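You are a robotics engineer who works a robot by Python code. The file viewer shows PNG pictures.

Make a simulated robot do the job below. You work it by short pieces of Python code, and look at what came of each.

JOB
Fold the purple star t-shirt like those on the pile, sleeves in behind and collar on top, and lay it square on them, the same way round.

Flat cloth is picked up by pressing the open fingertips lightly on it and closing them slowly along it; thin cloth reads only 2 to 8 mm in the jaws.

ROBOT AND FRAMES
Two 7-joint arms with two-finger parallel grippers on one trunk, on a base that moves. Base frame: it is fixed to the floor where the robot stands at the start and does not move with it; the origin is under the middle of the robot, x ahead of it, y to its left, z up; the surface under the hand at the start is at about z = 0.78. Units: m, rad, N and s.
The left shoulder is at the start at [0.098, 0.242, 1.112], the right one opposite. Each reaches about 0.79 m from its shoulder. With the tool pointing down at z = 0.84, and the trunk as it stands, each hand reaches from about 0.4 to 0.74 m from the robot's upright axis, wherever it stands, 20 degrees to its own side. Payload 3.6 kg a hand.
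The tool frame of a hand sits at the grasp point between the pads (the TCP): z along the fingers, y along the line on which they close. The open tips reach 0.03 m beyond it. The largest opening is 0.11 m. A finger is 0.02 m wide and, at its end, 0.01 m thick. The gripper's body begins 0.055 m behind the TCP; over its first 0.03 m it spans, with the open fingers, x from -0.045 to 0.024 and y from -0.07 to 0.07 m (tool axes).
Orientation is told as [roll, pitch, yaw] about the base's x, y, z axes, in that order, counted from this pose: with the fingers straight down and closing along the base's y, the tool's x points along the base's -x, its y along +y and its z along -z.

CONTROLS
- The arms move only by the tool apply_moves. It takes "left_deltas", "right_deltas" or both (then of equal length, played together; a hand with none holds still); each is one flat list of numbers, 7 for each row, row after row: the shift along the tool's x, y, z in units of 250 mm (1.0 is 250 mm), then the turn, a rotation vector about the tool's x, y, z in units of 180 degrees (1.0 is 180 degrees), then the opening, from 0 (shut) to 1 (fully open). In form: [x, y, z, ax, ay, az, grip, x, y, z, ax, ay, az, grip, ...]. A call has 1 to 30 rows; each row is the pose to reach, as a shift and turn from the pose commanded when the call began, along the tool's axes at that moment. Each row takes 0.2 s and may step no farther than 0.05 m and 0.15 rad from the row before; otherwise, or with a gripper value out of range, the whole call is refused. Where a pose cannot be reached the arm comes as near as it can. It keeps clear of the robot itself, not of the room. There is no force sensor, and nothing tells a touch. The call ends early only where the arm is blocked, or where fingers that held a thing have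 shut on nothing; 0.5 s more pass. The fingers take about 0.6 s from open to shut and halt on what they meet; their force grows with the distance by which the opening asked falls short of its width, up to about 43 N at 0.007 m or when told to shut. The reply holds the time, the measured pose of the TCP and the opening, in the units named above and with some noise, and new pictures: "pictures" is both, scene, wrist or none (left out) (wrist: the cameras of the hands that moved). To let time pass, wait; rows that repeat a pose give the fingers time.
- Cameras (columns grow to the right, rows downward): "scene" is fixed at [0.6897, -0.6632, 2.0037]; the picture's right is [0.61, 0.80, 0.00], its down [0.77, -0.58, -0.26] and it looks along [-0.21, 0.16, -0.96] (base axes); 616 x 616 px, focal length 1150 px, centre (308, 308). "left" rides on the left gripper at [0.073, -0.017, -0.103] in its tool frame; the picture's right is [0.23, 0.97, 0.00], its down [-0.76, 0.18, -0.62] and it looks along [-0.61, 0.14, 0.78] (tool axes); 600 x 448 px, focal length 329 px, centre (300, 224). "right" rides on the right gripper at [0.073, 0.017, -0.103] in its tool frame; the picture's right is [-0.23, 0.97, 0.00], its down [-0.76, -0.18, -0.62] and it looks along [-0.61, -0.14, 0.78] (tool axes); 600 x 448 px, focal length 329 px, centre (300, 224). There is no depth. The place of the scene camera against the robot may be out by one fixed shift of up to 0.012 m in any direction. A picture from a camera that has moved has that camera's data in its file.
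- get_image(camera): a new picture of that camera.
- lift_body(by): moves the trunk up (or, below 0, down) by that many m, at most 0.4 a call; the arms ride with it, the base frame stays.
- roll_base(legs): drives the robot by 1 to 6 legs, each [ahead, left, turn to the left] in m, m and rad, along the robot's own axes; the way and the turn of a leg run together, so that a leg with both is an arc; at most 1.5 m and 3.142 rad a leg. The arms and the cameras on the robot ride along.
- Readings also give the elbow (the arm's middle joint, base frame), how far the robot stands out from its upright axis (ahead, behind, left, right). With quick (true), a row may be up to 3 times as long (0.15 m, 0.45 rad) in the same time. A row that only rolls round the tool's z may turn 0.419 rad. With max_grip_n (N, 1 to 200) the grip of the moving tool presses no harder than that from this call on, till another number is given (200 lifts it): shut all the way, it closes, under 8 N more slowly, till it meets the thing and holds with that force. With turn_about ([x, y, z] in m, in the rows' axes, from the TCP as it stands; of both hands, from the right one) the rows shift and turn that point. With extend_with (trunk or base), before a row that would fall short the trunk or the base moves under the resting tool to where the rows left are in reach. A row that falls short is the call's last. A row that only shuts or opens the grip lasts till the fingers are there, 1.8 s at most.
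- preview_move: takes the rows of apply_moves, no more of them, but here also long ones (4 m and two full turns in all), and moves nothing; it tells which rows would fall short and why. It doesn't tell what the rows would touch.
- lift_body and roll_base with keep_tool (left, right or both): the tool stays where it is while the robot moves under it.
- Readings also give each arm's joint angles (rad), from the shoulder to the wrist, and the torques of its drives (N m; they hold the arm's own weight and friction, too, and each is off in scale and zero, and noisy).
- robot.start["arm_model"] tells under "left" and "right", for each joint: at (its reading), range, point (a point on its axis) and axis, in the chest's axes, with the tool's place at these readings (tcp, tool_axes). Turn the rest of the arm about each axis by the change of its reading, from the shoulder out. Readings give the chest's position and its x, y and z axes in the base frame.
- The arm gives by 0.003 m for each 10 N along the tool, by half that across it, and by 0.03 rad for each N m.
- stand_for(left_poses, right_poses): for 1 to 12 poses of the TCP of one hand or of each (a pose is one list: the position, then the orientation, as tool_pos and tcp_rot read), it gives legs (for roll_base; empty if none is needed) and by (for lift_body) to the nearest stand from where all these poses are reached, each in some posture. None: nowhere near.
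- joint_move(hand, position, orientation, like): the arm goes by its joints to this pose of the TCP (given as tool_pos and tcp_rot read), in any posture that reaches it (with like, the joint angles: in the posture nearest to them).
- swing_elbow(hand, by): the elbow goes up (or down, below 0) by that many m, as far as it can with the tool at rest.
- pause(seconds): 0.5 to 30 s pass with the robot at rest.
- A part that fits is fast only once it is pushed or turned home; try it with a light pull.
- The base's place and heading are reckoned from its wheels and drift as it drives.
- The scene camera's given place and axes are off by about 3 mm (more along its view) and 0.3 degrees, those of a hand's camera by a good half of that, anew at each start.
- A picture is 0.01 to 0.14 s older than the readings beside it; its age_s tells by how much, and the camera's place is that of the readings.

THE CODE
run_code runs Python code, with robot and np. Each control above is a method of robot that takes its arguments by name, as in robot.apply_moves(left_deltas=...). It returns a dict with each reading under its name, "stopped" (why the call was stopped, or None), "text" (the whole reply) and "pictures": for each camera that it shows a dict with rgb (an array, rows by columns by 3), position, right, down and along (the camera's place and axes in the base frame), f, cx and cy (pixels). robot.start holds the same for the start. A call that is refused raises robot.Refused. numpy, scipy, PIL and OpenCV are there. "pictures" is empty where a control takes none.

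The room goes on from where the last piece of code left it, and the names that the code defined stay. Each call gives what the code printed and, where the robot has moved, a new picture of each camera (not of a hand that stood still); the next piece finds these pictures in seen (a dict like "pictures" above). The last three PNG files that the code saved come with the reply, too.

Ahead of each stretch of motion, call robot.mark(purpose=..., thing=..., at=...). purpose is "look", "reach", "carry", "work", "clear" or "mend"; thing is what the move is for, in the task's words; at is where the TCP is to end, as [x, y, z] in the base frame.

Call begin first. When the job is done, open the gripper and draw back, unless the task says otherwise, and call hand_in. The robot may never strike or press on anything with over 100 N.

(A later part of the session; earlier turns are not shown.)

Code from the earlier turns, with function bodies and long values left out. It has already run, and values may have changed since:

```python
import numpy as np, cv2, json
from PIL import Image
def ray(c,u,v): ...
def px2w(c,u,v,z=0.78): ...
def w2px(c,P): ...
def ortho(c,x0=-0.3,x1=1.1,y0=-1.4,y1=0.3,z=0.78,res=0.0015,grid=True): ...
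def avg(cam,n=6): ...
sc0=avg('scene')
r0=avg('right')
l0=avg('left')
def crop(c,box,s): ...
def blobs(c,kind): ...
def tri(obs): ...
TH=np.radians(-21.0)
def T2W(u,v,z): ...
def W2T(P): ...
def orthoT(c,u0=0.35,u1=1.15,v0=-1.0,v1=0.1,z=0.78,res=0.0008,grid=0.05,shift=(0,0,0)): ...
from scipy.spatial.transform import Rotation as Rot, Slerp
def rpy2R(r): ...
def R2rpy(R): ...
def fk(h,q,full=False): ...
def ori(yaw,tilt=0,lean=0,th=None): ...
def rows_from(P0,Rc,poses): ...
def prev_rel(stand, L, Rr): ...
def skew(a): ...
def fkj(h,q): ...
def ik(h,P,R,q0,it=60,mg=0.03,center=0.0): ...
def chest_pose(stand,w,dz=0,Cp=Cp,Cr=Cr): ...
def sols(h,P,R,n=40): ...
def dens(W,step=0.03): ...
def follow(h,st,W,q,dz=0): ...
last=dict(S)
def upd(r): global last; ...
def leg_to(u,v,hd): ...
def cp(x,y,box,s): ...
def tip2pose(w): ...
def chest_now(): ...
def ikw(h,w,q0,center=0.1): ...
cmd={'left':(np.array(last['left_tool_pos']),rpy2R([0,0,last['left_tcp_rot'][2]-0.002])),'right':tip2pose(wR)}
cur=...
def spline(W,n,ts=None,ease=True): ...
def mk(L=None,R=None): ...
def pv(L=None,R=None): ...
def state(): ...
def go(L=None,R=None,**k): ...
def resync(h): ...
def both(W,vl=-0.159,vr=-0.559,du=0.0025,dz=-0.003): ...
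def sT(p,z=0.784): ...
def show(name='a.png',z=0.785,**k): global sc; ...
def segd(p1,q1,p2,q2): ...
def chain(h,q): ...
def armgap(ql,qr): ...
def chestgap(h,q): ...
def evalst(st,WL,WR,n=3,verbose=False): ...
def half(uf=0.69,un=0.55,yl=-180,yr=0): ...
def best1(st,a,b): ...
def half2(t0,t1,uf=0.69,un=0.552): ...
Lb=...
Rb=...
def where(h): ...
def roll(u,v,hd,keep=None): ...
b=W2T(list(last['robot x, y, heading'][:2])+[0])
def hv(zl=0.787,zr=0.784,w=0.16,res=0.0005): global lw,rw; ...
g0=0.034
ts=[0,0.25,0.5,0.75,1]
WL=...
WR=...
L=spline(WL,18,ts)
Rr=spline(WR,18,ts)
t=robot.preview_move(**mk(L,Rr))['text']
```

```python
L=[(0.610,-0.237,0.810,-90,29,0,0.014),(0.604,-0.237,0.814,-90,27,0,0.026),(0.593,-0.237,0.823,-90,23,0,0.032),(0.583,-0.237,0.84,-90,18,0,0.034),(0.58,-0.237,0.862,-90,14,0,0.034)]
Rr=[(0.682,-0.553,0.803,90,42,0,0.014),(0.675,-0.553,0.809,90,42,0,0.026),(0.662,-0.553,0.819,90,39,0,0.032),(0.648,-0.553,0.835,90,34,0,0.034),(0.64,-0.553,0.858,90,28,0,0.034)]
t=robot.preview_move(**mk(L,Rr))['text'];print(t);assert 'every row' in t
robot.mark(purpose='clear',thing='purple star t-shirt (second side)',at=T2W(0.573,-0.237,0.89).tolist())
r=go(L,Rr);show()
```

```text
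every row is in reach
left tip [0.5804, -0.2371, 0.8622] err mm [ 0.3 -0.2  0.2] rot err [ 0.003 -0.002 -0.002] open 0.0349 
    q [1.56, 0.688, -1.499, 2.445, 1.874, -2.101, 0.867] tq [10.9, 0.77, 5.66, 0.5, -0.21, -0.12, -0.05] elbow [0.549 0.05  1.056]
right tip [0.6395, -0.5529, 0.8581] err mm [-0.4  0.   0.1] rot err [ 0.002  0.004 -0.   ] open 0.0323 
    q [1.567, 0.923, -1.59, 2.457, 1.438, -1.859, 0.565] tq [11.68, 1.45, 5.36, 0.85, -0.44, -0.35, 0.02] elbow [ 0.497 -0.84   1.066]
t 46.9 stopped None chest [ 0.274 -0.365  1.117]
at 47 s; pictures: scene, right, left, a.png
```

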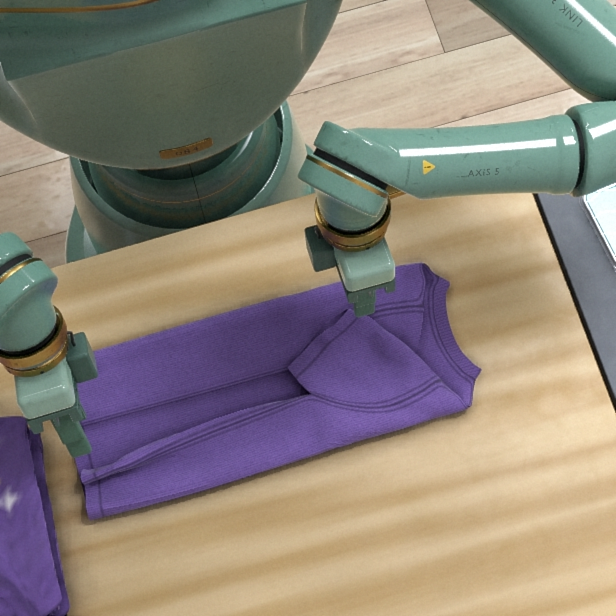

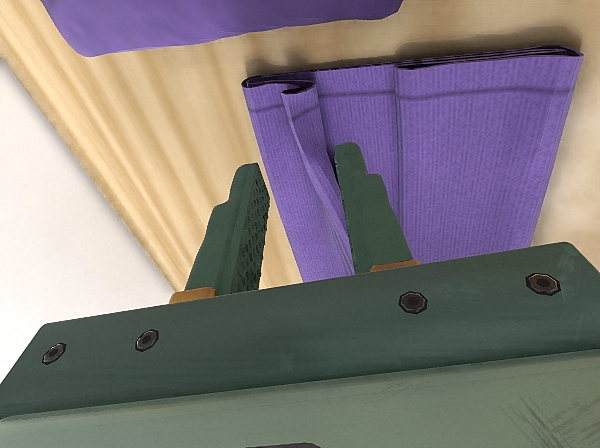

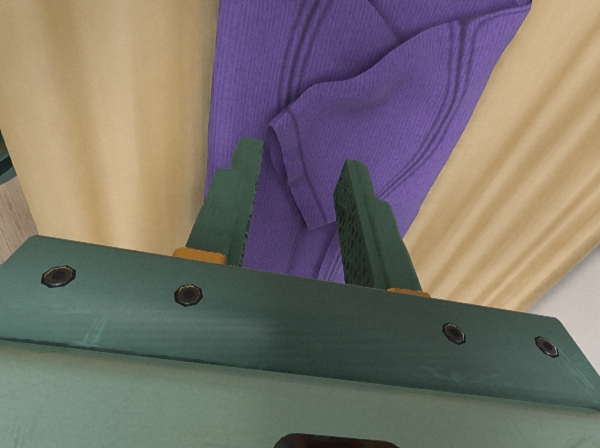

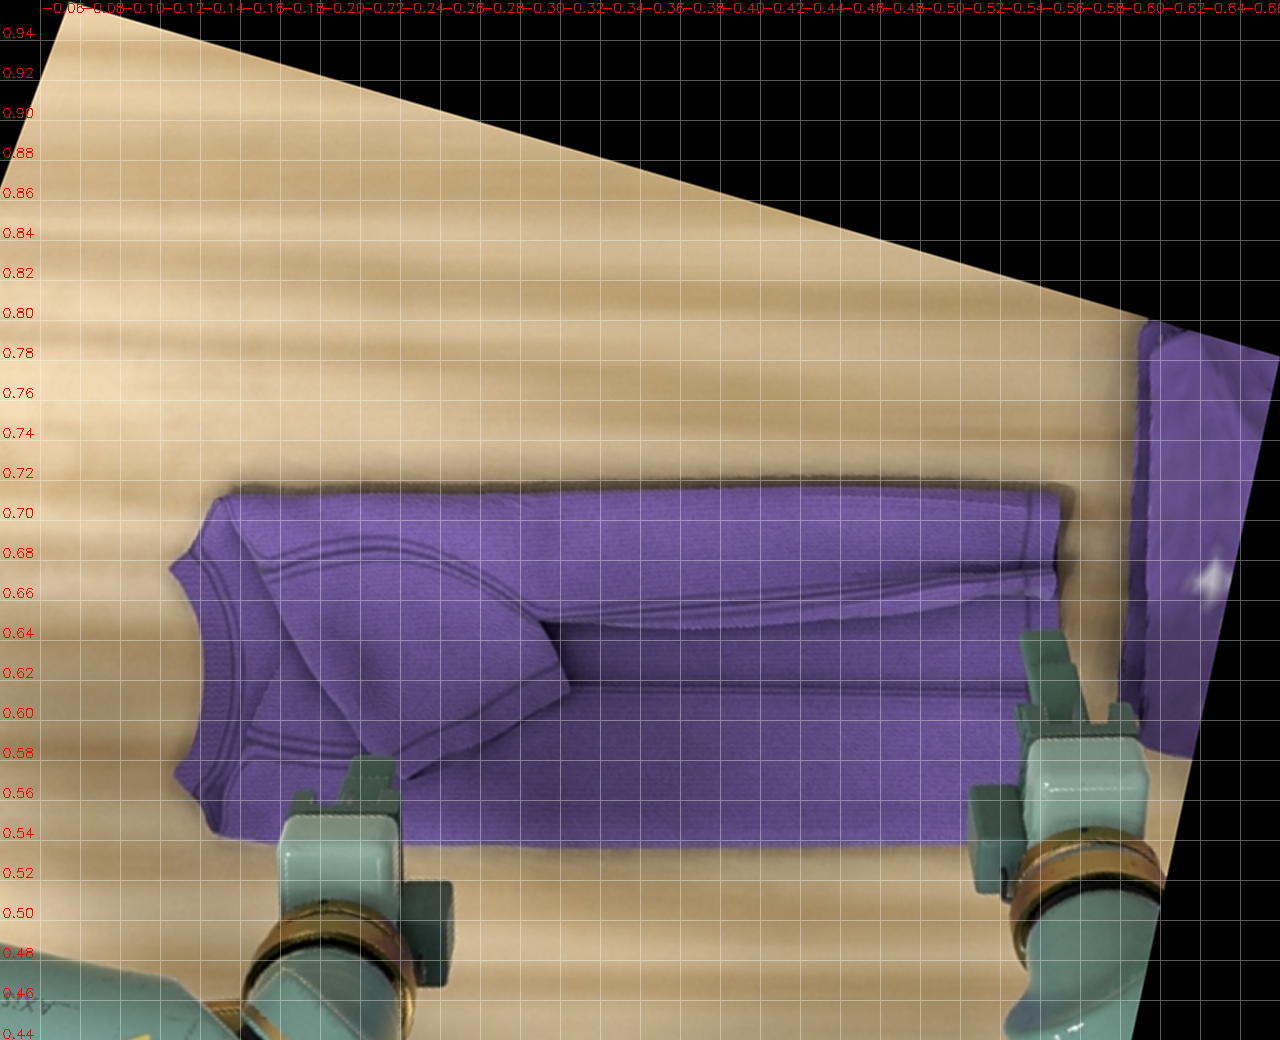

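```python
lw=avg('left',3);rw=avg('right',3)
crop(rw,(225,40,425,200),6).save('a.png');crop(lw,(190,0,540,280),4).save('b.png')
for n,a,b in [('curl tip',(281.5,92),(81,472))]:
    pass
crop(sc,(60,380,330,530),5).save('c.png')
```

```text
at 47 s; pictures: a.png, b.png, c.png
```

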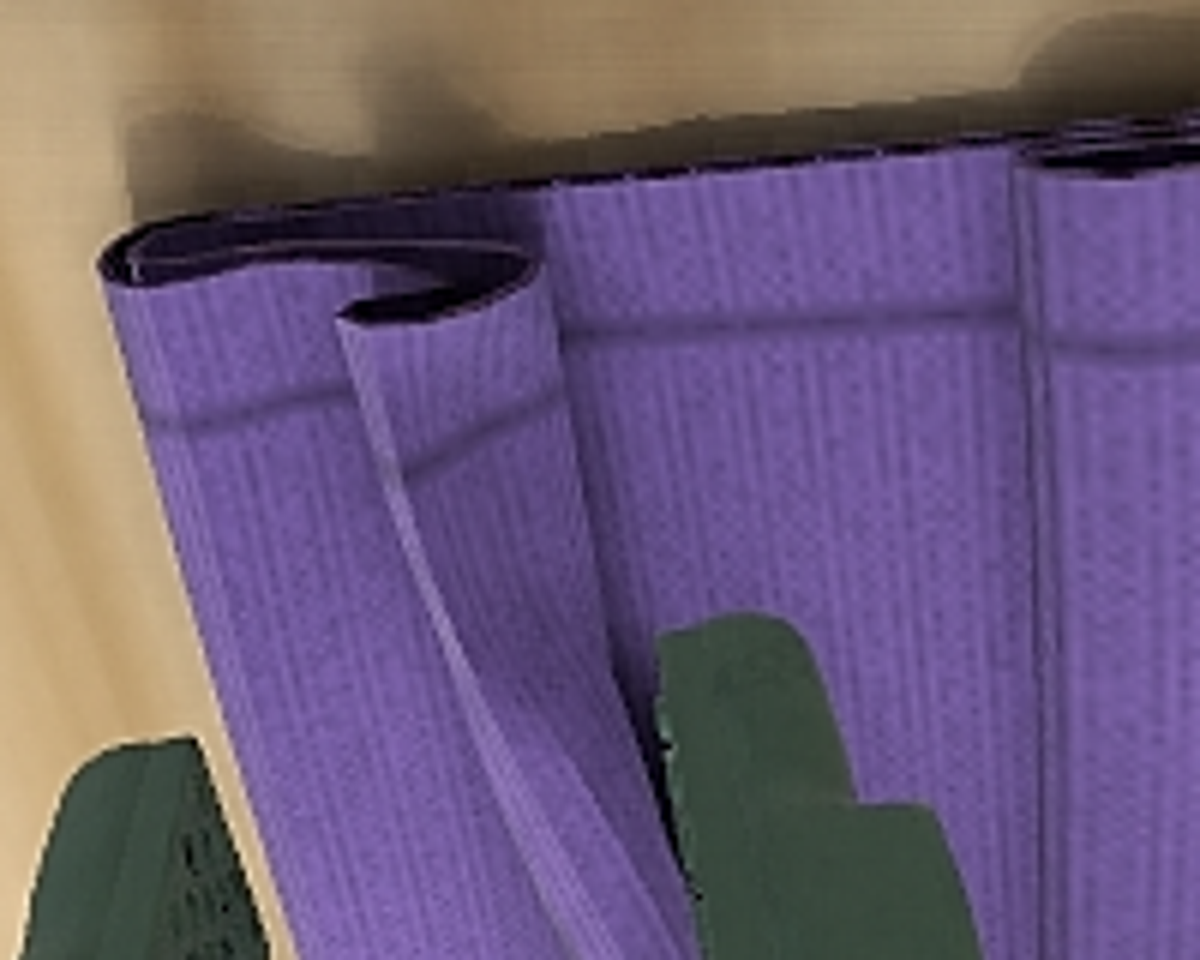

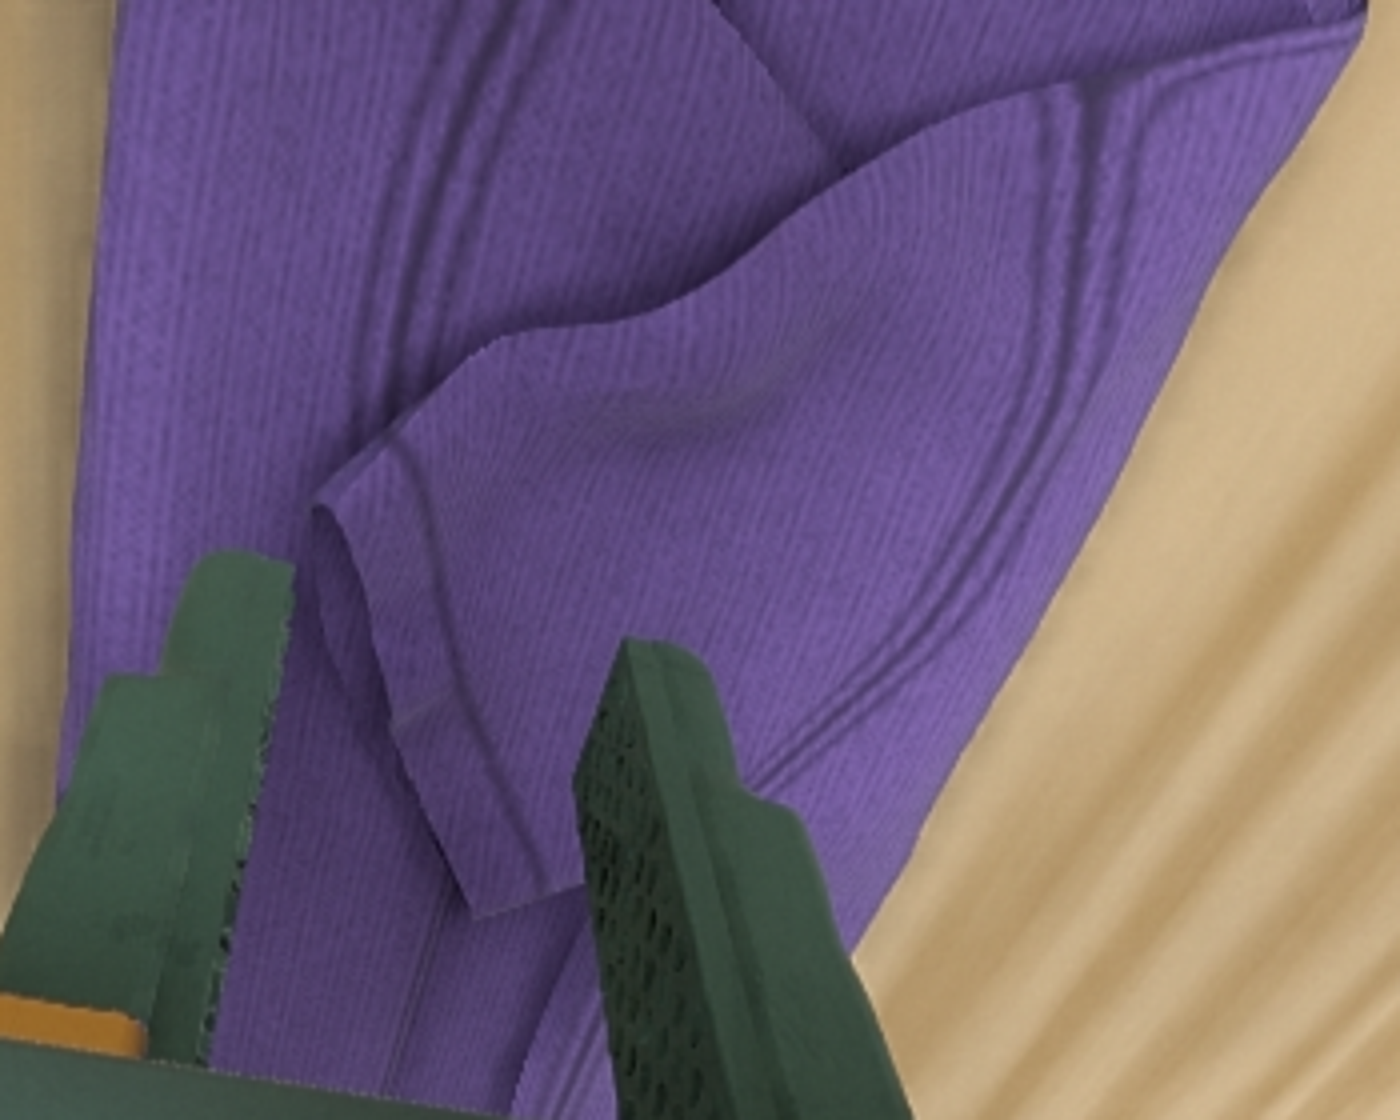

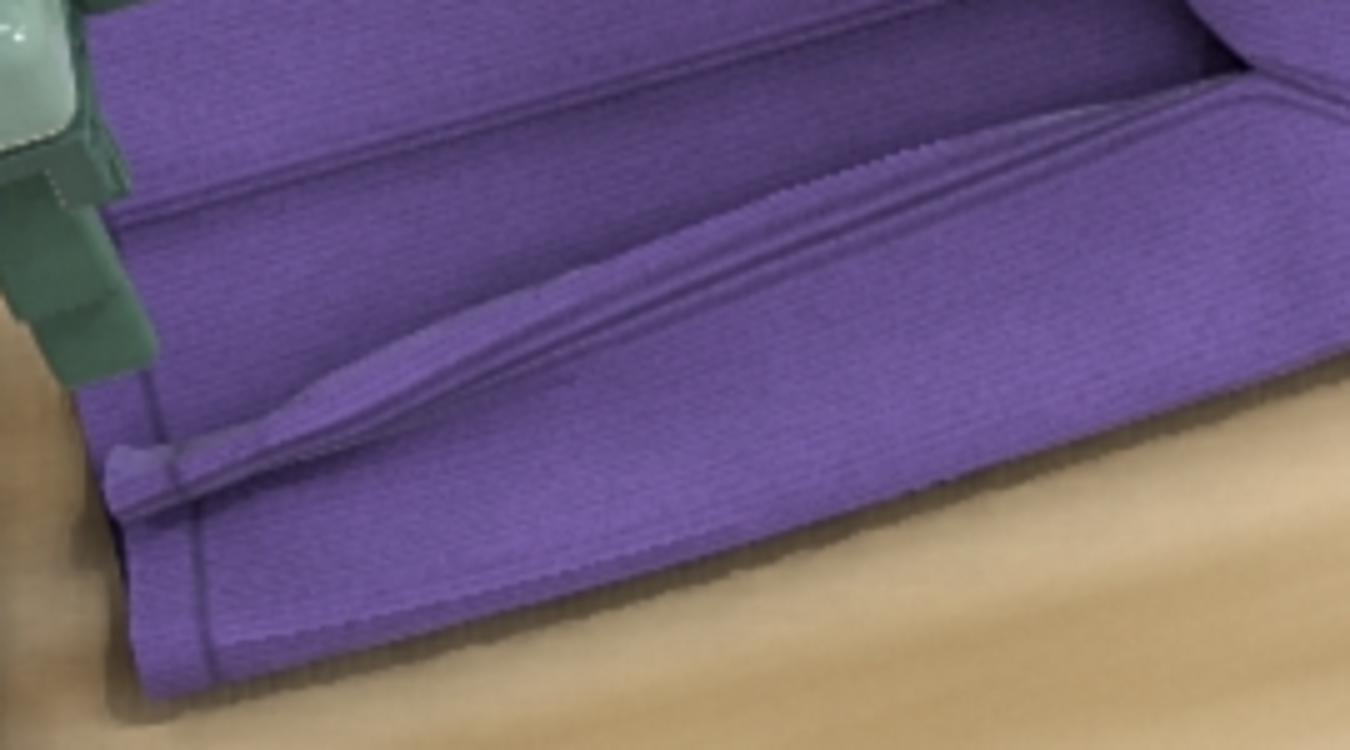

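```python
def prevW(WL=None,WR=None):
    kw={}
    for h,W in (('left',WL),('right',WR)):
        if W is not None: kw[h+'_deltas']=rows_from(*cmd[h],[(*tip2pose(w[:6]),w[6]) for w in W])
    return robot.preview_move(**kw)['text']
for tl,tr in ((0,0),(8,0),(8,8),(14,8),(14,14)):
    WL=[(0.62,-0.26,0.9,-120,8,0,0.04),(0.68,-0.33,0.9,-160,tl,0,0.04),(0.695,-0.45,0.87,-180,tl,0,0.04),(0.695,-0.545,0.83,-180,tl,0,0.04),(0.695,-0.545,0.786,-180,tl,0,0.04)]
    WR=[(0.70,-0.53,0.84,30,10,0,0.05),(0.62,-0.53,0.79,0,0,0,0.05),(0.555,-0.545,0.82,0,tr,0,0.04),(0.555,-0.545,0.81,0,tr,0,0.04),(0.555,-0.545,0.783,0,tr,0,0.04)]
    print(tl,tr,prevW(WL,WR))
for st in [(0.195,-0.367,0),(0.195,-0.367,-12),(0.2,-0.34,-18),(0.2,-0.32,-24)]:
    print(st);evalst(st,[(0.695,-0.545,0.786,-180,0,0),(0.695,-0.46,0.88,-180,8,-90)],[(0.555,-0.545,0.786,0,0,0),(0.555,-0.46,0.88,0,8,-90)],n=1,verbose=True)
```

```text
0 0 left hand would fall short: row 4, 5 (row 4: joint 2 at its end (1 is at the shoulder); short by 0.01 m and 0.0 rad; the last pose is in reach with the trunk moved by -0.1 m; with extend_with the robot looks for a place from which the rows are in reach)
8 0 every row is in reach
8 8 every row is in reach
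14 8 every row is in reach
14 14 right hand would fall short: row 3, 4 (row 3: joint 4 at its end (1 is at the shoulder); short by 0.007 m and 0.017 rad; another posture of the arm reaches the last pose; with extend_with the robot looks for a place from which the rows are in reach)
(0.195, -0.367, 0)
[ 1.61 -0.37 -1.72  0.82  1.99 -1.65 -1.39] [ 1.62  0.85 -1.81  2.33  1.73 -1.67  2.03] 0.028 0.000 gap 0.137 chest 0.341
[ 1.77  0.   -1.59  1.35  2.1  -1.69 -1.27] [ 1.94  0.43 -1.77  2.23  2.21 -1.83  2.36] 0.000 0.000 gap 0.133 chest 0.323
(0.195, -0.367, -12)
[ 1.45 -0.09 -1.41  1.11  1.8  -1.93 -1.13] [ 1.65  0.56 -1.8   2.13  1.8  -1.66  1.91] 0.000 0.000 gap 0.135 chest 0.357
[ 1.55  0.3  -1.32  1.65  2.02 -1.99 -0.98] [ 1.95  0.17 -1.76  2.02  2.22 -1.81  2.18] 0.000 0.000 gap 0.139 chest 0.325
(0.2, -0.34, -18)
[ 1.45 -0.01 -1.41  1.18  1.82 -1.93 -1.05] [ 1.65  0.51 -1.78  2.07  1.82 -1.66  1.79] 0.000 0.000 gap 0.138 chest 0.367
[ 1.56  0.39 -1.33  1.72  2.02 -1.97 -0.89] [ 1.94  0.14 -1.75  1.98  2.21 -1.82  2.08] 0.000 0.000 gap 0.140 chest 0.326
(0.2, -0.32, -24)
[ 1.45  0.1  -1.41  1.25  1.84 -1.92 -0.97] [ 1.64  0.42 -1.76  1.97  1.85 -1.67  1.67] 0.000 0.000 gap 0.140 chest 0.379
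[ 1.56  0.49 -1.33  1.78  2.02 -1.95 -0.83] [ 1.93  0.08 -1.74  1.91  2.2  -1.83  1.97] 0.000 0.000 gap 0.140 chest 0.330
at 47 s; pictures: scene
```

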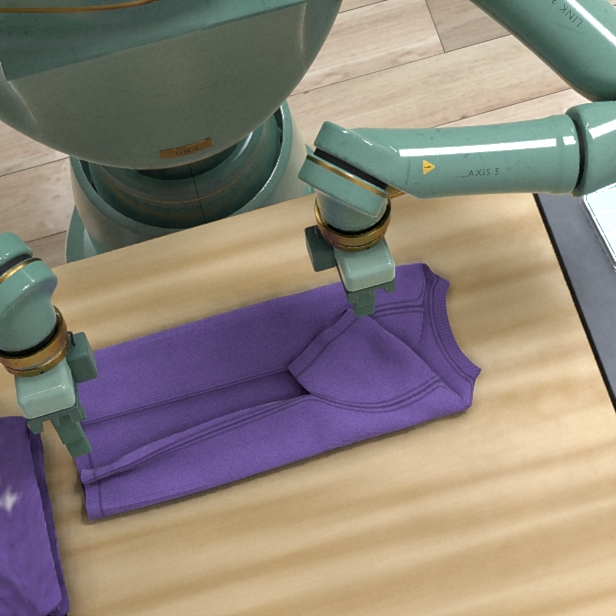

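```python
robot.mark(purpose='reach',thing='purple star t-shirt (hem corners)',at=T2W(0.695,-0.545,0.815).tolist())
b0=last['robot x, y, heading'][2]
r=upd(robot.roll_base(legs=[leg_to(0.198,-0.335,-20)],keep_tool='right'));print(r['stopped'])
dth=np.degrees(last['robot x, y, heading'][2]-b0)
cur['left'][3]+=dth;cur['left'][5]+=dth
for h in ('left','right'):
    resync(h);cur[h][:3]=where(h);print(h,cur[h],Rot.from_matrix(cmd[h][1].T@tip2pose(cur[h][:6])[1]).magnitude())
print(W2T(list(last['robot x, y, heading'][:2])+[0]),np.degrees(last['robot x, y, heading'][2]-TH));state()
hv(w=0.15)
```

```text
None
left [   0.604   -0.342    0.862 -109.538   14.     -19.538    0.034] 0.005095080825055347
right [ 0.64  -0.553  0.858 90.    28.     0.     0.034] 0.004390090436945674
[ 0.197 -0.33   0.   ] -19.851890792827692
left tip [0.6044, -0.3423, 0.8621] err mm [0. 0. 0.] rot err [0. 0. 0.] open 0.0349 
    q [1.56, 0.688, -1.501, 2.443, 1.873, -2.101, 0.867] tq [10.36, 1.01, 5.72, 0.74, -0.19, -0.09, -0.1] elbow [ 0.671 -0.062  1.056]
right tip [0.6402, -0.5532, 0.858] err mm [0. 0. 0.] rot err [0. 0. 0.] open 0.0323 
    q [1.564, 0.548, -1.543, 2.154, 1.433, -1.745, 0.241] tq [14.21, 1.31, 6.45, 1.27, -0.56, -0.17, 0.05] elbow [ 0.419 -0.817  1.051]
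t 50.2 stopped None chest [ 0.273 -0.36   1.117]
at 50 s; pictures: scene, left, b.png
```

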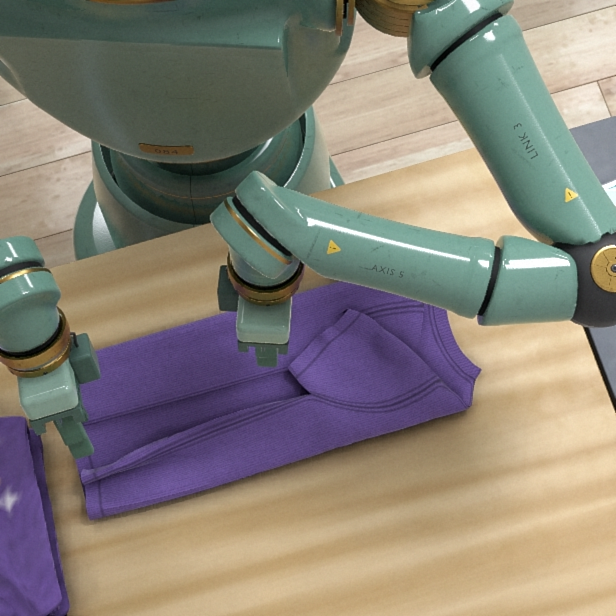

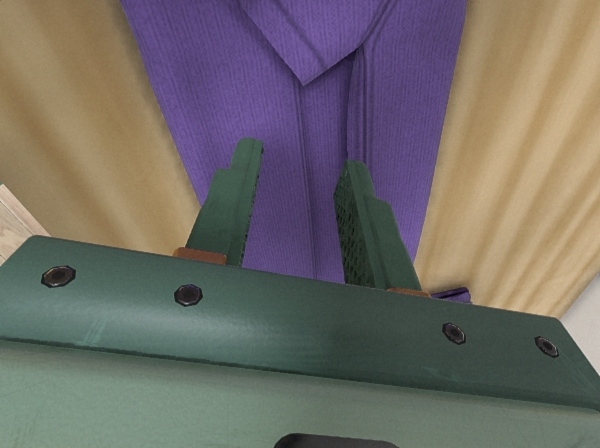

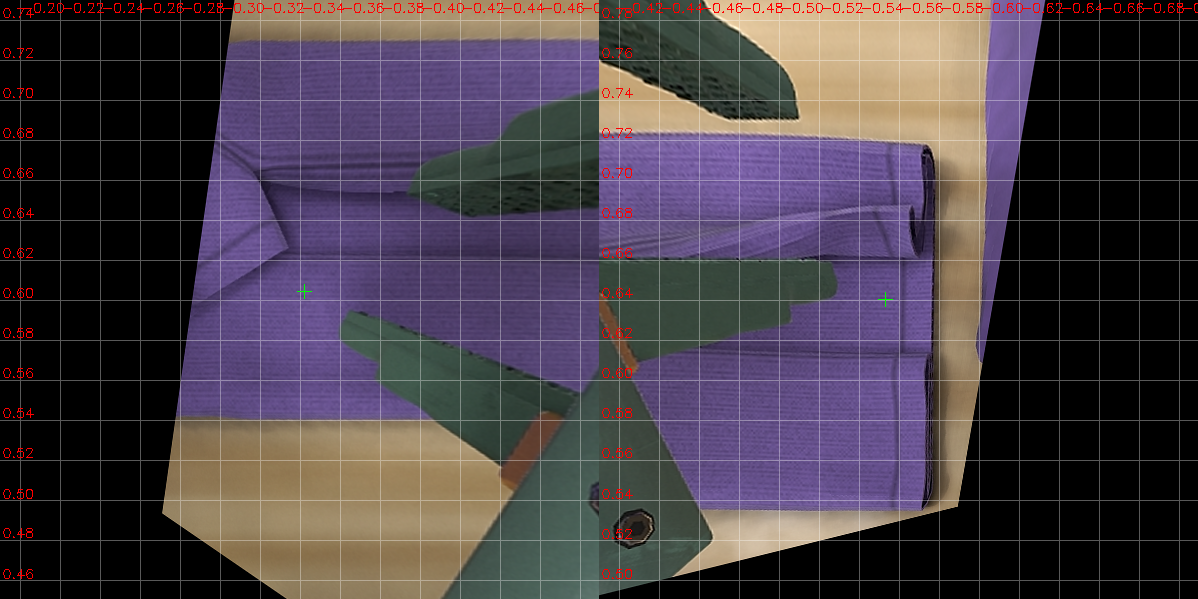

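```python
Ra=spline([cur['right'],(0.68,-0.538,0.848,45,12,0,0.044),(0.702,-0.527,0.815,8,1,0,0.05),(0.701,-0.526,0.800,0,0,0,0.05)],14,ts=[0,0.45,0.87,1])
Rb=[(0.692,-0.526,0.798,0,0,0,0.05),(0.679,-0.526,0.796,0,0,0,0.05),(0.666,-0.526,0.7925,0,0,0,0.05),(0.653,-0.526,0.789,0,0,0,0.05),(0.641,-0.526,0.787,0,0,0,0.05),(0.63,-0.526,0.787,0,0,0,0.05),(0.62,-0.527,0.795,0,0,0,0.05)]
Rc=spline([Rb[-1],(0.59,-0.538,0.817,0,0,0,0.045),(0.553,-0.549,0.825,0,0,0,0.04)],7)
Rr=np.vstack([Ra,Rb,Rc])
L=spline([cur['left'],(0.66,-0.325,0.875,-150,6,-20,0.038),(0.70,-0.335,0.875,-178,1,-20,0.04),(0.705,-0.375,0.87,-180,0,-20,0.04),(0.70,-0.50,0.84,-180,0,-20,0.04)],28,ts=[0,0.3,0.6,0.77,1])
t=robot.preview_move(**mk(L,Rr))['text'];print(t);assert 'every row' in t
c,Rc_=chest_now();ql=np.array(last['left_joint angles']);qr=np.array(last['right_joint angles']);gg=[]
for a,b in zip(L,Rr):
    ql,e1,_=ikw('left',a[:6],ql,0);qr,e2,_=ikw('right',b[:6],qr,0);gg.append(armgap(ql,qr))
print(np.round(gg,2))
assert min(gg)>0.135
robot.mark(purpose='work',thing='purple star t-shirt: smooth the folded side flat',at=T2W(0.553,-0.549,0.855).tolist())
r=go(L,Rr);hv(w=0.15)
```

```text
STEP right 0.013842793916111372 0.16750215030609633
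every row is in reach
[0.22 0.22 0.22 0.22 0.22 0.22 0.22 0.21 0.21 0.21 0.21 0.2  0.2  0.2  0.2  0.19 0.19 0.19 0.18 0.17 0.16 0.15 0.14 0.13 0.13 0.14 0.15 0.15]
Traceback (most recent call last):
  File "code39", line 12, in <module>
    assert min(gg)>0.135
           ^^^^^^^^^^^^^
AssertionError
at 50 s; pictures: scene
```

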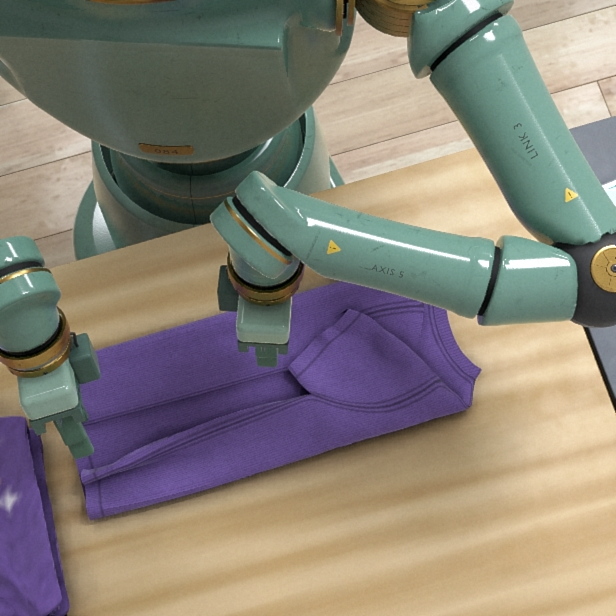

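```python
Ra=spline([cur['right'],(0.68,-0.538,0.848,45,13,0,0.044),(0.702,-0.527,0.815,7,1,0,0.05),(0.701,-0.526,0.800,0,0,0,0.05)],16,ts=[0,0.47,0.89,1])
Rr=np.vstack([Ra,Rb,Rc])
L=spline([cur['left'],(0.66,-0.325,0.875,-145,6,-20,0.038),(0.70,-0.325,0.875,-176,1,-20,0.04),(0.708,-0.35,0.87,-180,0,-20,0.04),(0.705,-0.44,0.85,-180,0,-20,0.04)],30,ts=[0,0.33,0.66,0.87,1])
t=robot.preview_move(**mk(L,Rr))['text'];print(t);assert 'every row' in t
def gaps(L,Rr):
    ql=np.array(last['left_joint angles']);qr=np.array(last['right_joint angles']);gg=[]
    for a,b in zip(L,Rr):
        ql,e1,_=ikw('left',a[:6],ql,0);qr,e2,_=ikw('right',b[:6],qr,0);gg.append(armgap(ql,qr))
    print(np.round(gg,2));return min(gg)
assert gaps(L,Rr)>0.155
robot.mark(purpose='work',thing='purple star t-shirt: smooth the folded side flat',at=T2W(0.553,-0.549,0.855).tolist())
r=go(L,Rr);hv(w=0.15)
```

```text
every row is in reach
[0.22 0.22 0.22 0.22 0.22 0.22 0.22 0.22 0.21 0.21 0.21 0.21 0.21 0.21 0.2  0.2  0.2  0.2  0.2  0.21 0.21 0.21 0.2  0.2  0.19 0.18 0.18 0.18 0.18 0.19]
left tip [0.7049, -0.4397, 0.8498] err mm [-0.1  0.3 -0.2] rot err [-0.    -0.001 -0.   ] open 0.0378 
    q [1.435, 0.363, -1.236, 1.66, 2.054, -2.248, -0.782] tq [14.79, 0.12, 6.69, 2.26, -0.03, 0.11, -0.07] elbow [ 0.671 -0.157  1.016]
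right tip [0.5535, -0.5487, 0.8253] err mm [0.6 0.1 0.3] rot err [0.005 0.002 0.002] open 0.0403 
    q [1.714, 0.506, -1.716, 2.084, 1.957, -1.731, 1.772] tq [13.98, 1.02, 5.88, 0.84, -0.13, -0.07, 0.08] elbow [ 0.434 -0.81   1.086]
t 56.7 stopped None chest [ 0.273 -0.361  1.116]
at 57 s; pictures: scene, right, left, b.png
```

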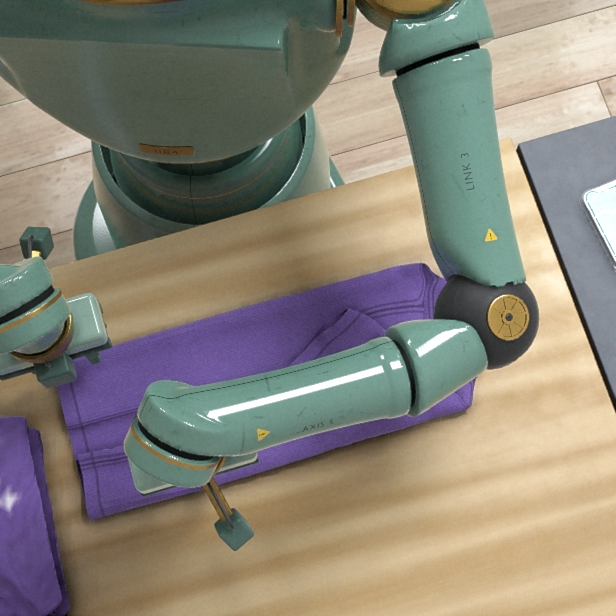

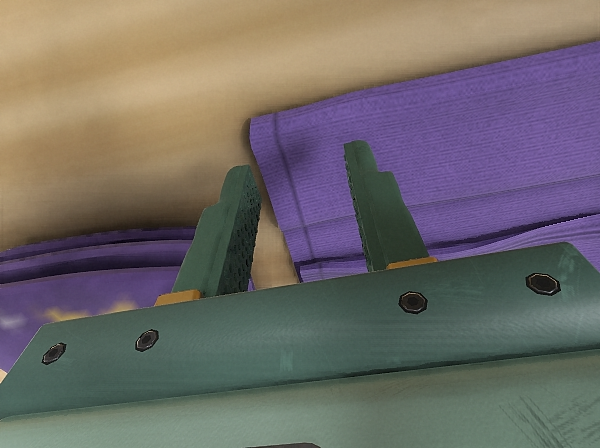

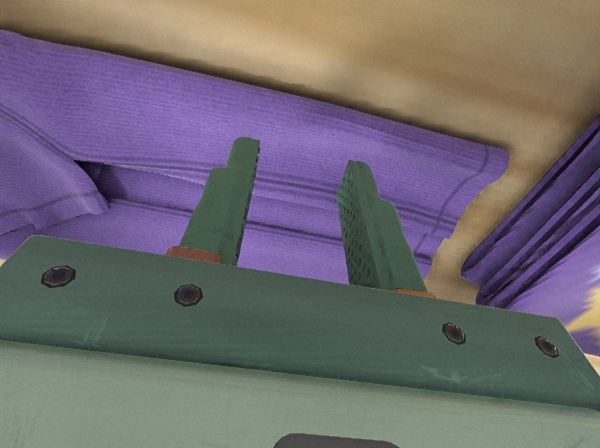

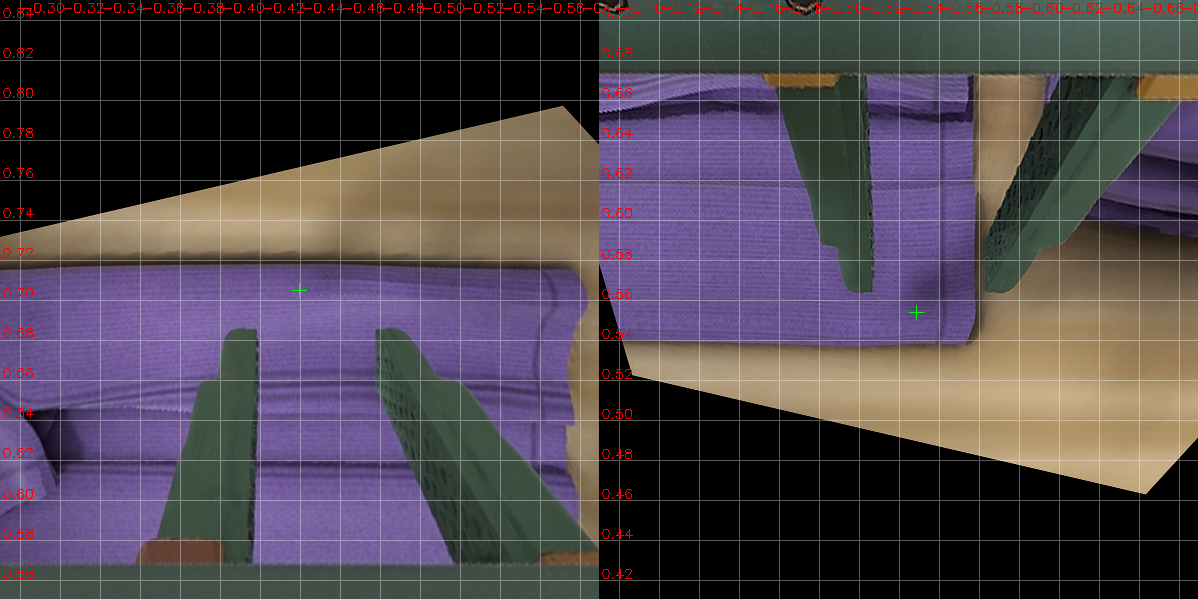

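```python
cur['left'][5]=0
L=spline([cur['left'],(0.701,-0.52,0.828,-180,0,0,0.04),(0.699,-0.546,0.803,-180,0,0,0.04),(0.699,-0.547,0.7865,-180,0,0,0.04)],9,ts=[0,0.5,0.8,1])
Rr=spline([cur['right'],(0.554,-0.551,0.7825,0,0,0,0.04)],9)
t=robot.preview_move(**mk(L,Rr))['text'];print(t);assert 'every row' in t
gaps(L,Rr)
robot.mark(purpose='reach',thing='purple star t-shirt (hem corners)',at=T2W(0.699,-0.547,0.8165).tolist())
r=go(L,Rr)
```

```text
every row is in reach
[0.18 0.17 0.16 0.15 0.15 0.15 0.14 0.14 0.14]
left tip [0.6986, -0.5476, 0.7889] err mm [-0.3 -0.7  2.4] rot err [0.002 0.002 0.002] open 0.0378 
    q [1.342, -0.016, -1.213, 1.173, 1.735, -2.105, -1.004] tq [13.54, -2.0, 4.66, 2.89, 0.0, 0.19, 0.03] elbow [ 0.631 -0.267  0.987]
right tip [0.5539, -0.5508, 0.7841] err mm [-0.1  0.1  1.6] rot err [0.004 0.    0.002] open 0.0403 
    q [1.616, 0.503, -1.749, 2.039, 1.827, -1.688, 1.733] tq [12.64, 1.27, 4.59, 1.22, 0.01, -0.03, 0.08] elbow [ 0.43  -0.808  1.058]
t 58.8 stopped None chest [ 0.273 -0.36   1.117]
at 59 s; pictures: scene, right, left
```

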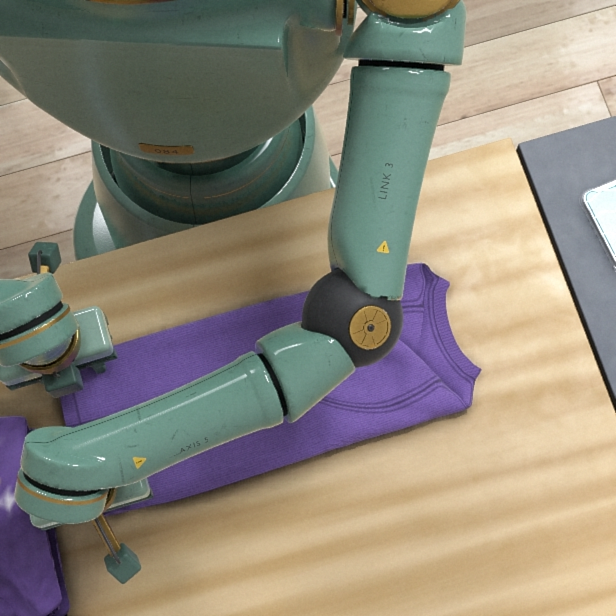

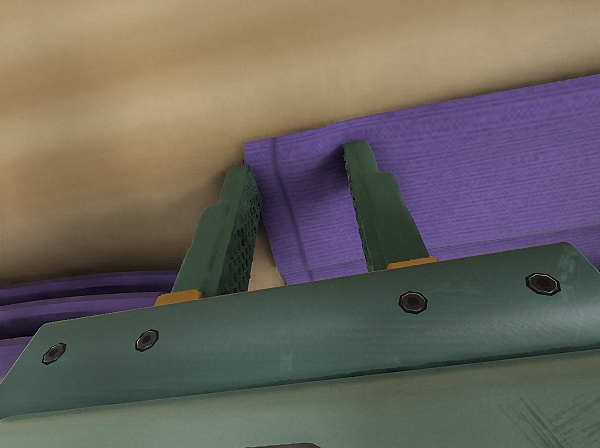

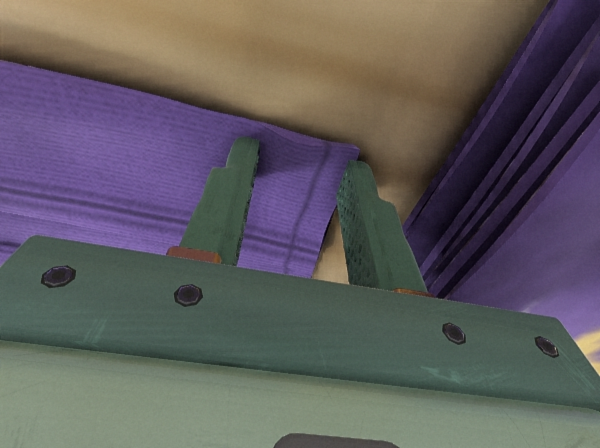

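```python
g0=0.04;L=[];Rr=[]
for g in [0.035,0.03,0.025,0.02,0.015,0.0,0.0]:
    s=(g0-max(g,0.007))/2
    L.append((0.699,-0.547+s,0.787,-180,0,0,g));Rr.append((0.554,-0.551+s,0.7827,0,0,0,g))
r=go(L,Rr)
```

```text
left tip [0.6983, -0.532, 0.79] err mm [-0.8 -1.4  3. ] rot err [-0.003 -0.002 -0.   ] open 0.0067 
    q [1.333, 0.045, -1.216, 1.264, 1.759, -2.121, -0.97] tq [12.32, -0.86, 4.13, 2.26, -0.13, -0.19, 0.06] elbow [ 0.637 -0.249  0.983]
right tip [0.5542, -0.5348, 0.7844] err mm [ 0.3 -0.3  1.7] rot err [-0.002  0.002  0.004] open 0.0067 
    q [1.623, 0.449, -1.756, 2.026, 1.834, -1.693, 1.777] tq [12.59, 0.46, 5.05, 0.98, -0.01, 0.14, 0.0] elbow [ 0.442 -0.795  1.058]
t 60.4 stopped None chest [ 0.272 -0.361  1.117]
at 60 s; pictures: scene, right, left
```

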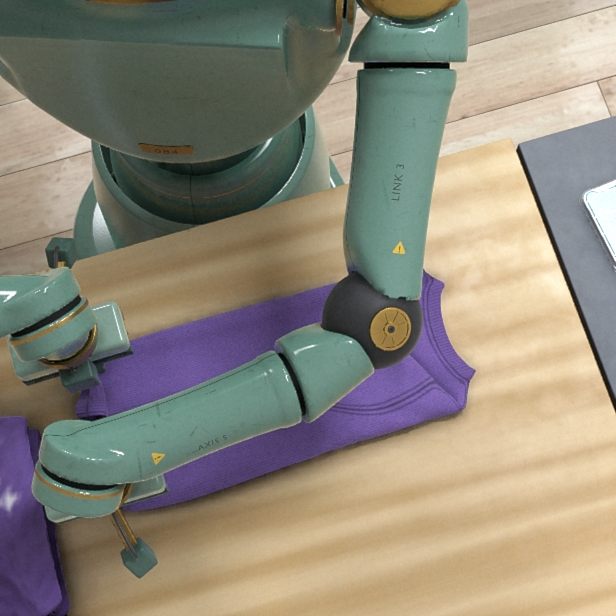

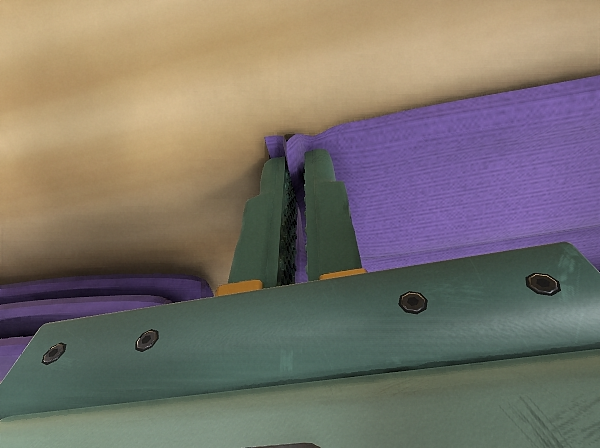

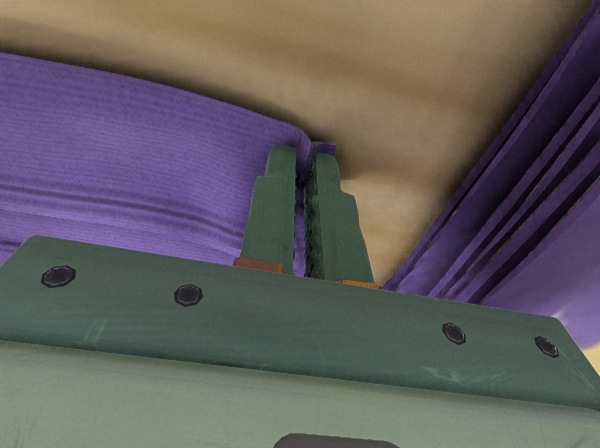

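```python
for c,p in [(l0,(240,5)),(l0,(231,0)),(l0,(262,24)),(r0,(391,6)),(r0,(399,5))]: print('foot',W2T(px2w(c,*p,z=0)))
for st in [(0.197,-0.19,-20),(0.197,-0.19,-10),(0.197,-0.19,0),(0.197,-0.19,8),(0.18,-0.19,0),(0.18,-0.15,0),(0.18,-0.15,-10),(0.16,-0.12,-10)]:
    s=str(st)
    for t in (25,35,45,55):
        o=best1(st,(0.699,-0.208,0.81,-180,t,-90),(0.554,-0.208,0.81,0,t,-90));s+=' | t%d %.3f %.3f g%.3f c%.2f'%(t,o[3],o[4],o[1],o[2])
    print(s)
Image.fromarray(np.hstack([np.array(crop(l0,(140,0,300,120),4)),np.array(crop(r0,(370,0,600,120),4))])).save('a.png')
```

```text
foot [ 0.464 -0.035  0.   ]
foot [ 0.468 -0.062  0.   ]
foot [0.469 0.044 0.   ]
foot [ 0.459 -0.057  0.   ]
foot [ 0.453 -0.033  0.   ]
(0.197, -0.19, -20) | t25 0.000 0.007 g0.143 c0.29 | t35 0.000 0.038 g0.153 c0.29 | t45 0.000 0.071 g0.162 c0.29 | t55 0.000 0.105 g0.171 c0.29
(0.197, -0.19, -10) | t25 0.000 0.000 g0.136 c0.31 | t35 0.000 0.000 g0.131 c0.31 | t45 0.000 0.023 g0.139 c0.31 | t55 0.000 0.057 g0.152 c0.31
(0.197, -0.19, 0) | t25 0.000 0.000 g0.128 c0.32 | t35 0.000 0.000 g0.123 c0.32 | t45 0.000 0.000 g0.118 c0.32 | t55 0.000 0.015 g0.119 c0.32
(0.197, -0.19, 8) | t25 0.000 0.000 g0.120 c0.32 | t35 0.000 0.000 g0.115 c0.32 | t45 0.000 0.000 g0.108 c0.32 | t55 0.000 0.000 g0.099 c0.32
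(0.18, -0.19, 0) | t25 0.000 0.000 g0.124 c0.33 | t35 0.000 0.000 g0.119 c0.33 | t45 0.000 0.000 g0.114 c0.34 | t55 0.000 0.013 g0.115 c0.34
(0.18, -0.15, 0) | t25 0.000 0.000 g0.126 c0.33 | t35 0.000 0.000 g0.122 c0.33 | t45 0.000 0.000 g0.118 c0.33 | t55 0.000 0.000 g0.112 c0.33
(0.18, -0.15, -10) | t25 0.000 0.000 g0.136 c0.33 | t35 0.000 0.000 g0.132 c0.33 | t45 0.000 0.000 g0.127 c0.32 | t55 0.000 0.027 g0.139 c0.32
(0.16, -0.12, -10) | t25 0.000 0.000 g0.133 c0.35 | t35 0.000 0.000 g0.129 c0.35 | t45 0.000 0.000 g0.125 c0.34 | t55 0.000 0.005 g0.123 c0.33
at 60 s; pictures: a.png
```

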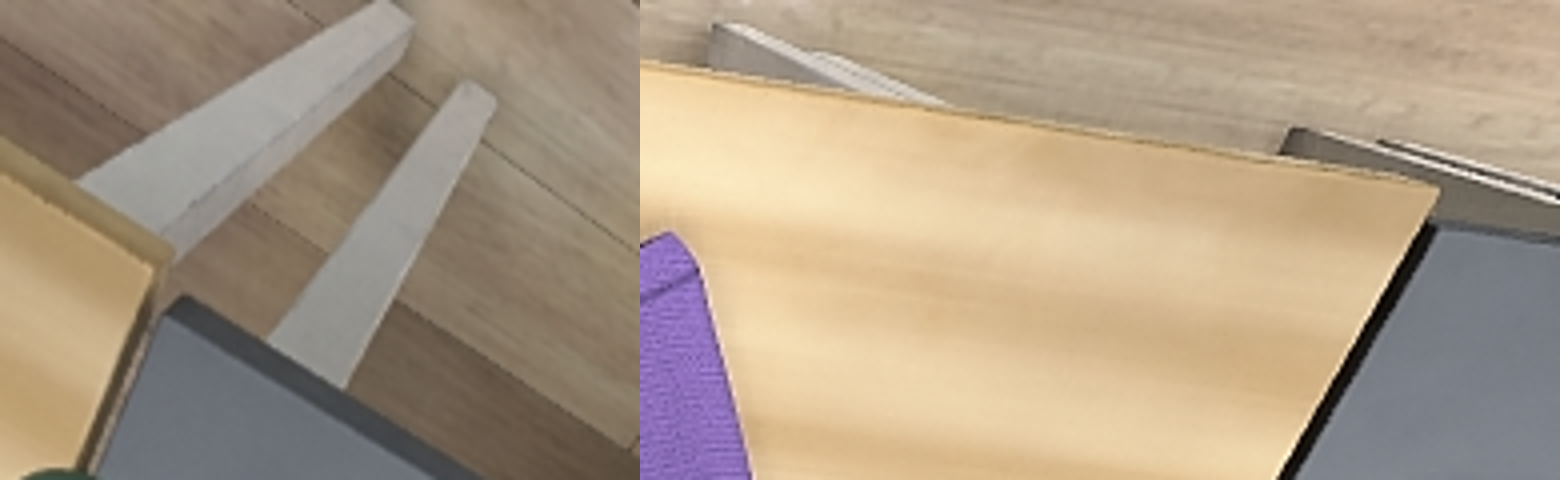

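```python
for p in [(287,182),(287,162),(520,97),(505,108),(533,50),(530,68),(400,176),(524,40)]:
    print(p,[np.round(px2w(sc0,*p,z=z)[:2]+[-0.002,-0.011],3) for z in (0.05,0.15)],np.linalg.norm(px2w(sc0,*p,z=0.1)[:2]+[-0.002,-0.011]).round(3))
for st in [(0.14,-0.19,-12),(0.13,-0.16,-12),(0.13,-0.16,-17),(0.12,-0.13,-15),(0.12,-0.13,-20),(0.11,-0.10,-20),(0.11,-0.10,-25)]:
    s=str(st)+' leg %.3f'%np.hypot(0.455-st[0],-0.07-st[1])
    for v,z,t in ((-0.35,0.93,15),(-0.208,0.81,30),(-0.208,0.81,40),(-0.345,0.79,0)):
        o=best1(st,(0.699,v,z,-180,t,-90),(0.554,v,z,0,t,-90));s+=' | %.3f %.3f g%.3f'%(o[3],o[4],o[1])
    print(s)
o=best1((0.197,-0.33,-20),(0.699,-0.35,0.93,-180,15,-90),(0.554,-0.35,0.93,0,15,-90));print(o[:5])
o=best1((0.197,-0.33,-20),(0.699,-0.38,0.93,-180,10,-90),(0.554,-0.38,0.93,0,10,-90));print(o[:5])
```

```text
(287, 182) [array([ 0.049, -0.235]), array([ 0.082, -0.257])] 0.255
(287, 162) [array([ 0.018, -0.211]), array([ 0.052, -0.235])] 0.226
(520, 97) [array([0.177, 0.211]), array([0.203, 0.165])] 0.267
(505, 108) [array([0.177, 0.174]), array([0.203, 0.131])] 0.244
(533, 50) [array([0.118, 0.292]), array([0.147, 0.243])] 0.298
(530, 68) [array([0.143, 0.264]), array([0.171, 0.216])] 0.286
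(400, 176) [array([ 0.164, -0.064]), array([ 0.191, -0.096])] 0.195
(524, 40) [array([0.092, 0.292]), array([0.122, 0.243])] 0.288
(0.14, -0.19, -12) leg 0.337 | 0.000 0.000 g0.136 | 0.000 0.000 g0.123 | 0.000 0.022 g0.136 | 0.000 0.000 g0.128
(0.13, -0.16, -12) leg 0.337 | 0.000 0.000 g0.131 | 0.000 0.000 g0.123 | 0.000 0.000 g0.119 | 0.000 0.000 g0.119
(0.13, -0.16, -17) leg 0.337 | 0.000 0.000 g0.137 | 0.000 0.000 g0.127 | 0.000 0.027 g0.146 | 0.000 0.000 g0.129
(0.12, -0.13, -15) leg 0.340 | 0.000 0.000 g0.129 | 0.000 0.000 g0.125 | 0.000 0.000 g0.121 | 0.004 0.000 g0.111
(0.12, -0.13, -20) leg 0.340 | 0.000 0.000 g0.136 | 0.000 0.000 g0.129 | 0.000 0.022 g0.146 | 0.000 0.000 g0.125
(0.11, -0.1, -20) leg 0.346 | 0.000 0.000 g0.129 | 0.000 0.000 g0.129 | 0.000 0.003 g0.127 | 0.009 0.000 g0.111
(0.11, -0.1, -25) leg 0.346 | 0.000 0.000 g0.136 | 0.000 0.004 g0.136 | 0.000 0.029 g0.157 | 0.000 0.000 g0.124
(np.float64(7.396975736710713e-06), np.float64(0.1444641682207461), np.float64(0.30021648635425136), np.float64(7.396975736710713e-06), np.float64(3.7619019749262683e-06))
(np.float64(0.00012727553763893174), np.float64(0.1450400460974849), np.float64(0.31006725617907577), np.float64(8.994408684457005e-05), np.float64(0.00012727553763893174))
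at 60 s; pictures: none, as the robot has not moved
```

```python
def pair(W,ul=0.699,ur=0.554,dv=-0.004,dz=-0.004):
    return [(ul,v,z,-180,t,-90,g) for v,z,t,g in W],[(ur,v+dv,z+dz,0,t,-90,g) for v,z,t,g in W]
WL,WR=pair([(-0.5305,0.787,0,0),(-0.475,0.85,4,0),(-0.415,0.908,10,0),(-0.36,0.93,15,0)])
L=spline(WL,12);Rr=spline(WR,12)
t=robot.preview_move(**mk(L,Rr))['text'];print(t);assert 'every row' in t
assert gaps(L,Rr)>0.13
robot.mark(purpose='work',thing='purple star t-shirt: fold the hem up to the shoulders',at=T2W(0.699,-0.19,0.837).tolist())
r=go(L,Rr)
```

```text
every row is in reach
[0.14 0.14 0.14 0.15 0.15 0.15 0.15 0.15 0.15 0.15 0.15 0.15]
left tip [0.6991, -0.36, 0.9307] err mm [0.  0.1 0.7] rot err [-0.003 -0.002 -0.   ] open 0.0061 
    q [1.389, 0.738, -0.965, 2.04, 2.187, -2.136, -0.869] tq [13.23, 1.91, 6.42, 1.31, 0.08, 0.05, 0.02] elbow [ 0.659 -0.039  1.03 ]
right tip [0.5539, -0.3638, 0.9263] err mm [0.  0.1 0.3] rot err [ 0.004  0.002 -0.002] open 0.0067 
    q [2.107, -0.265, -1.709, 1.653, 2.482, -1.941, 2.147] tq [11.82, 4.73, 6.16, -1.51, -0.11, -0.19, -0.02] elbow [ 0.509 -0.588  1.199]
t 63.3 stopped None chest [ 0.274 -0.361  1.116]
at 63 s; pictures: scene, right, left
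```

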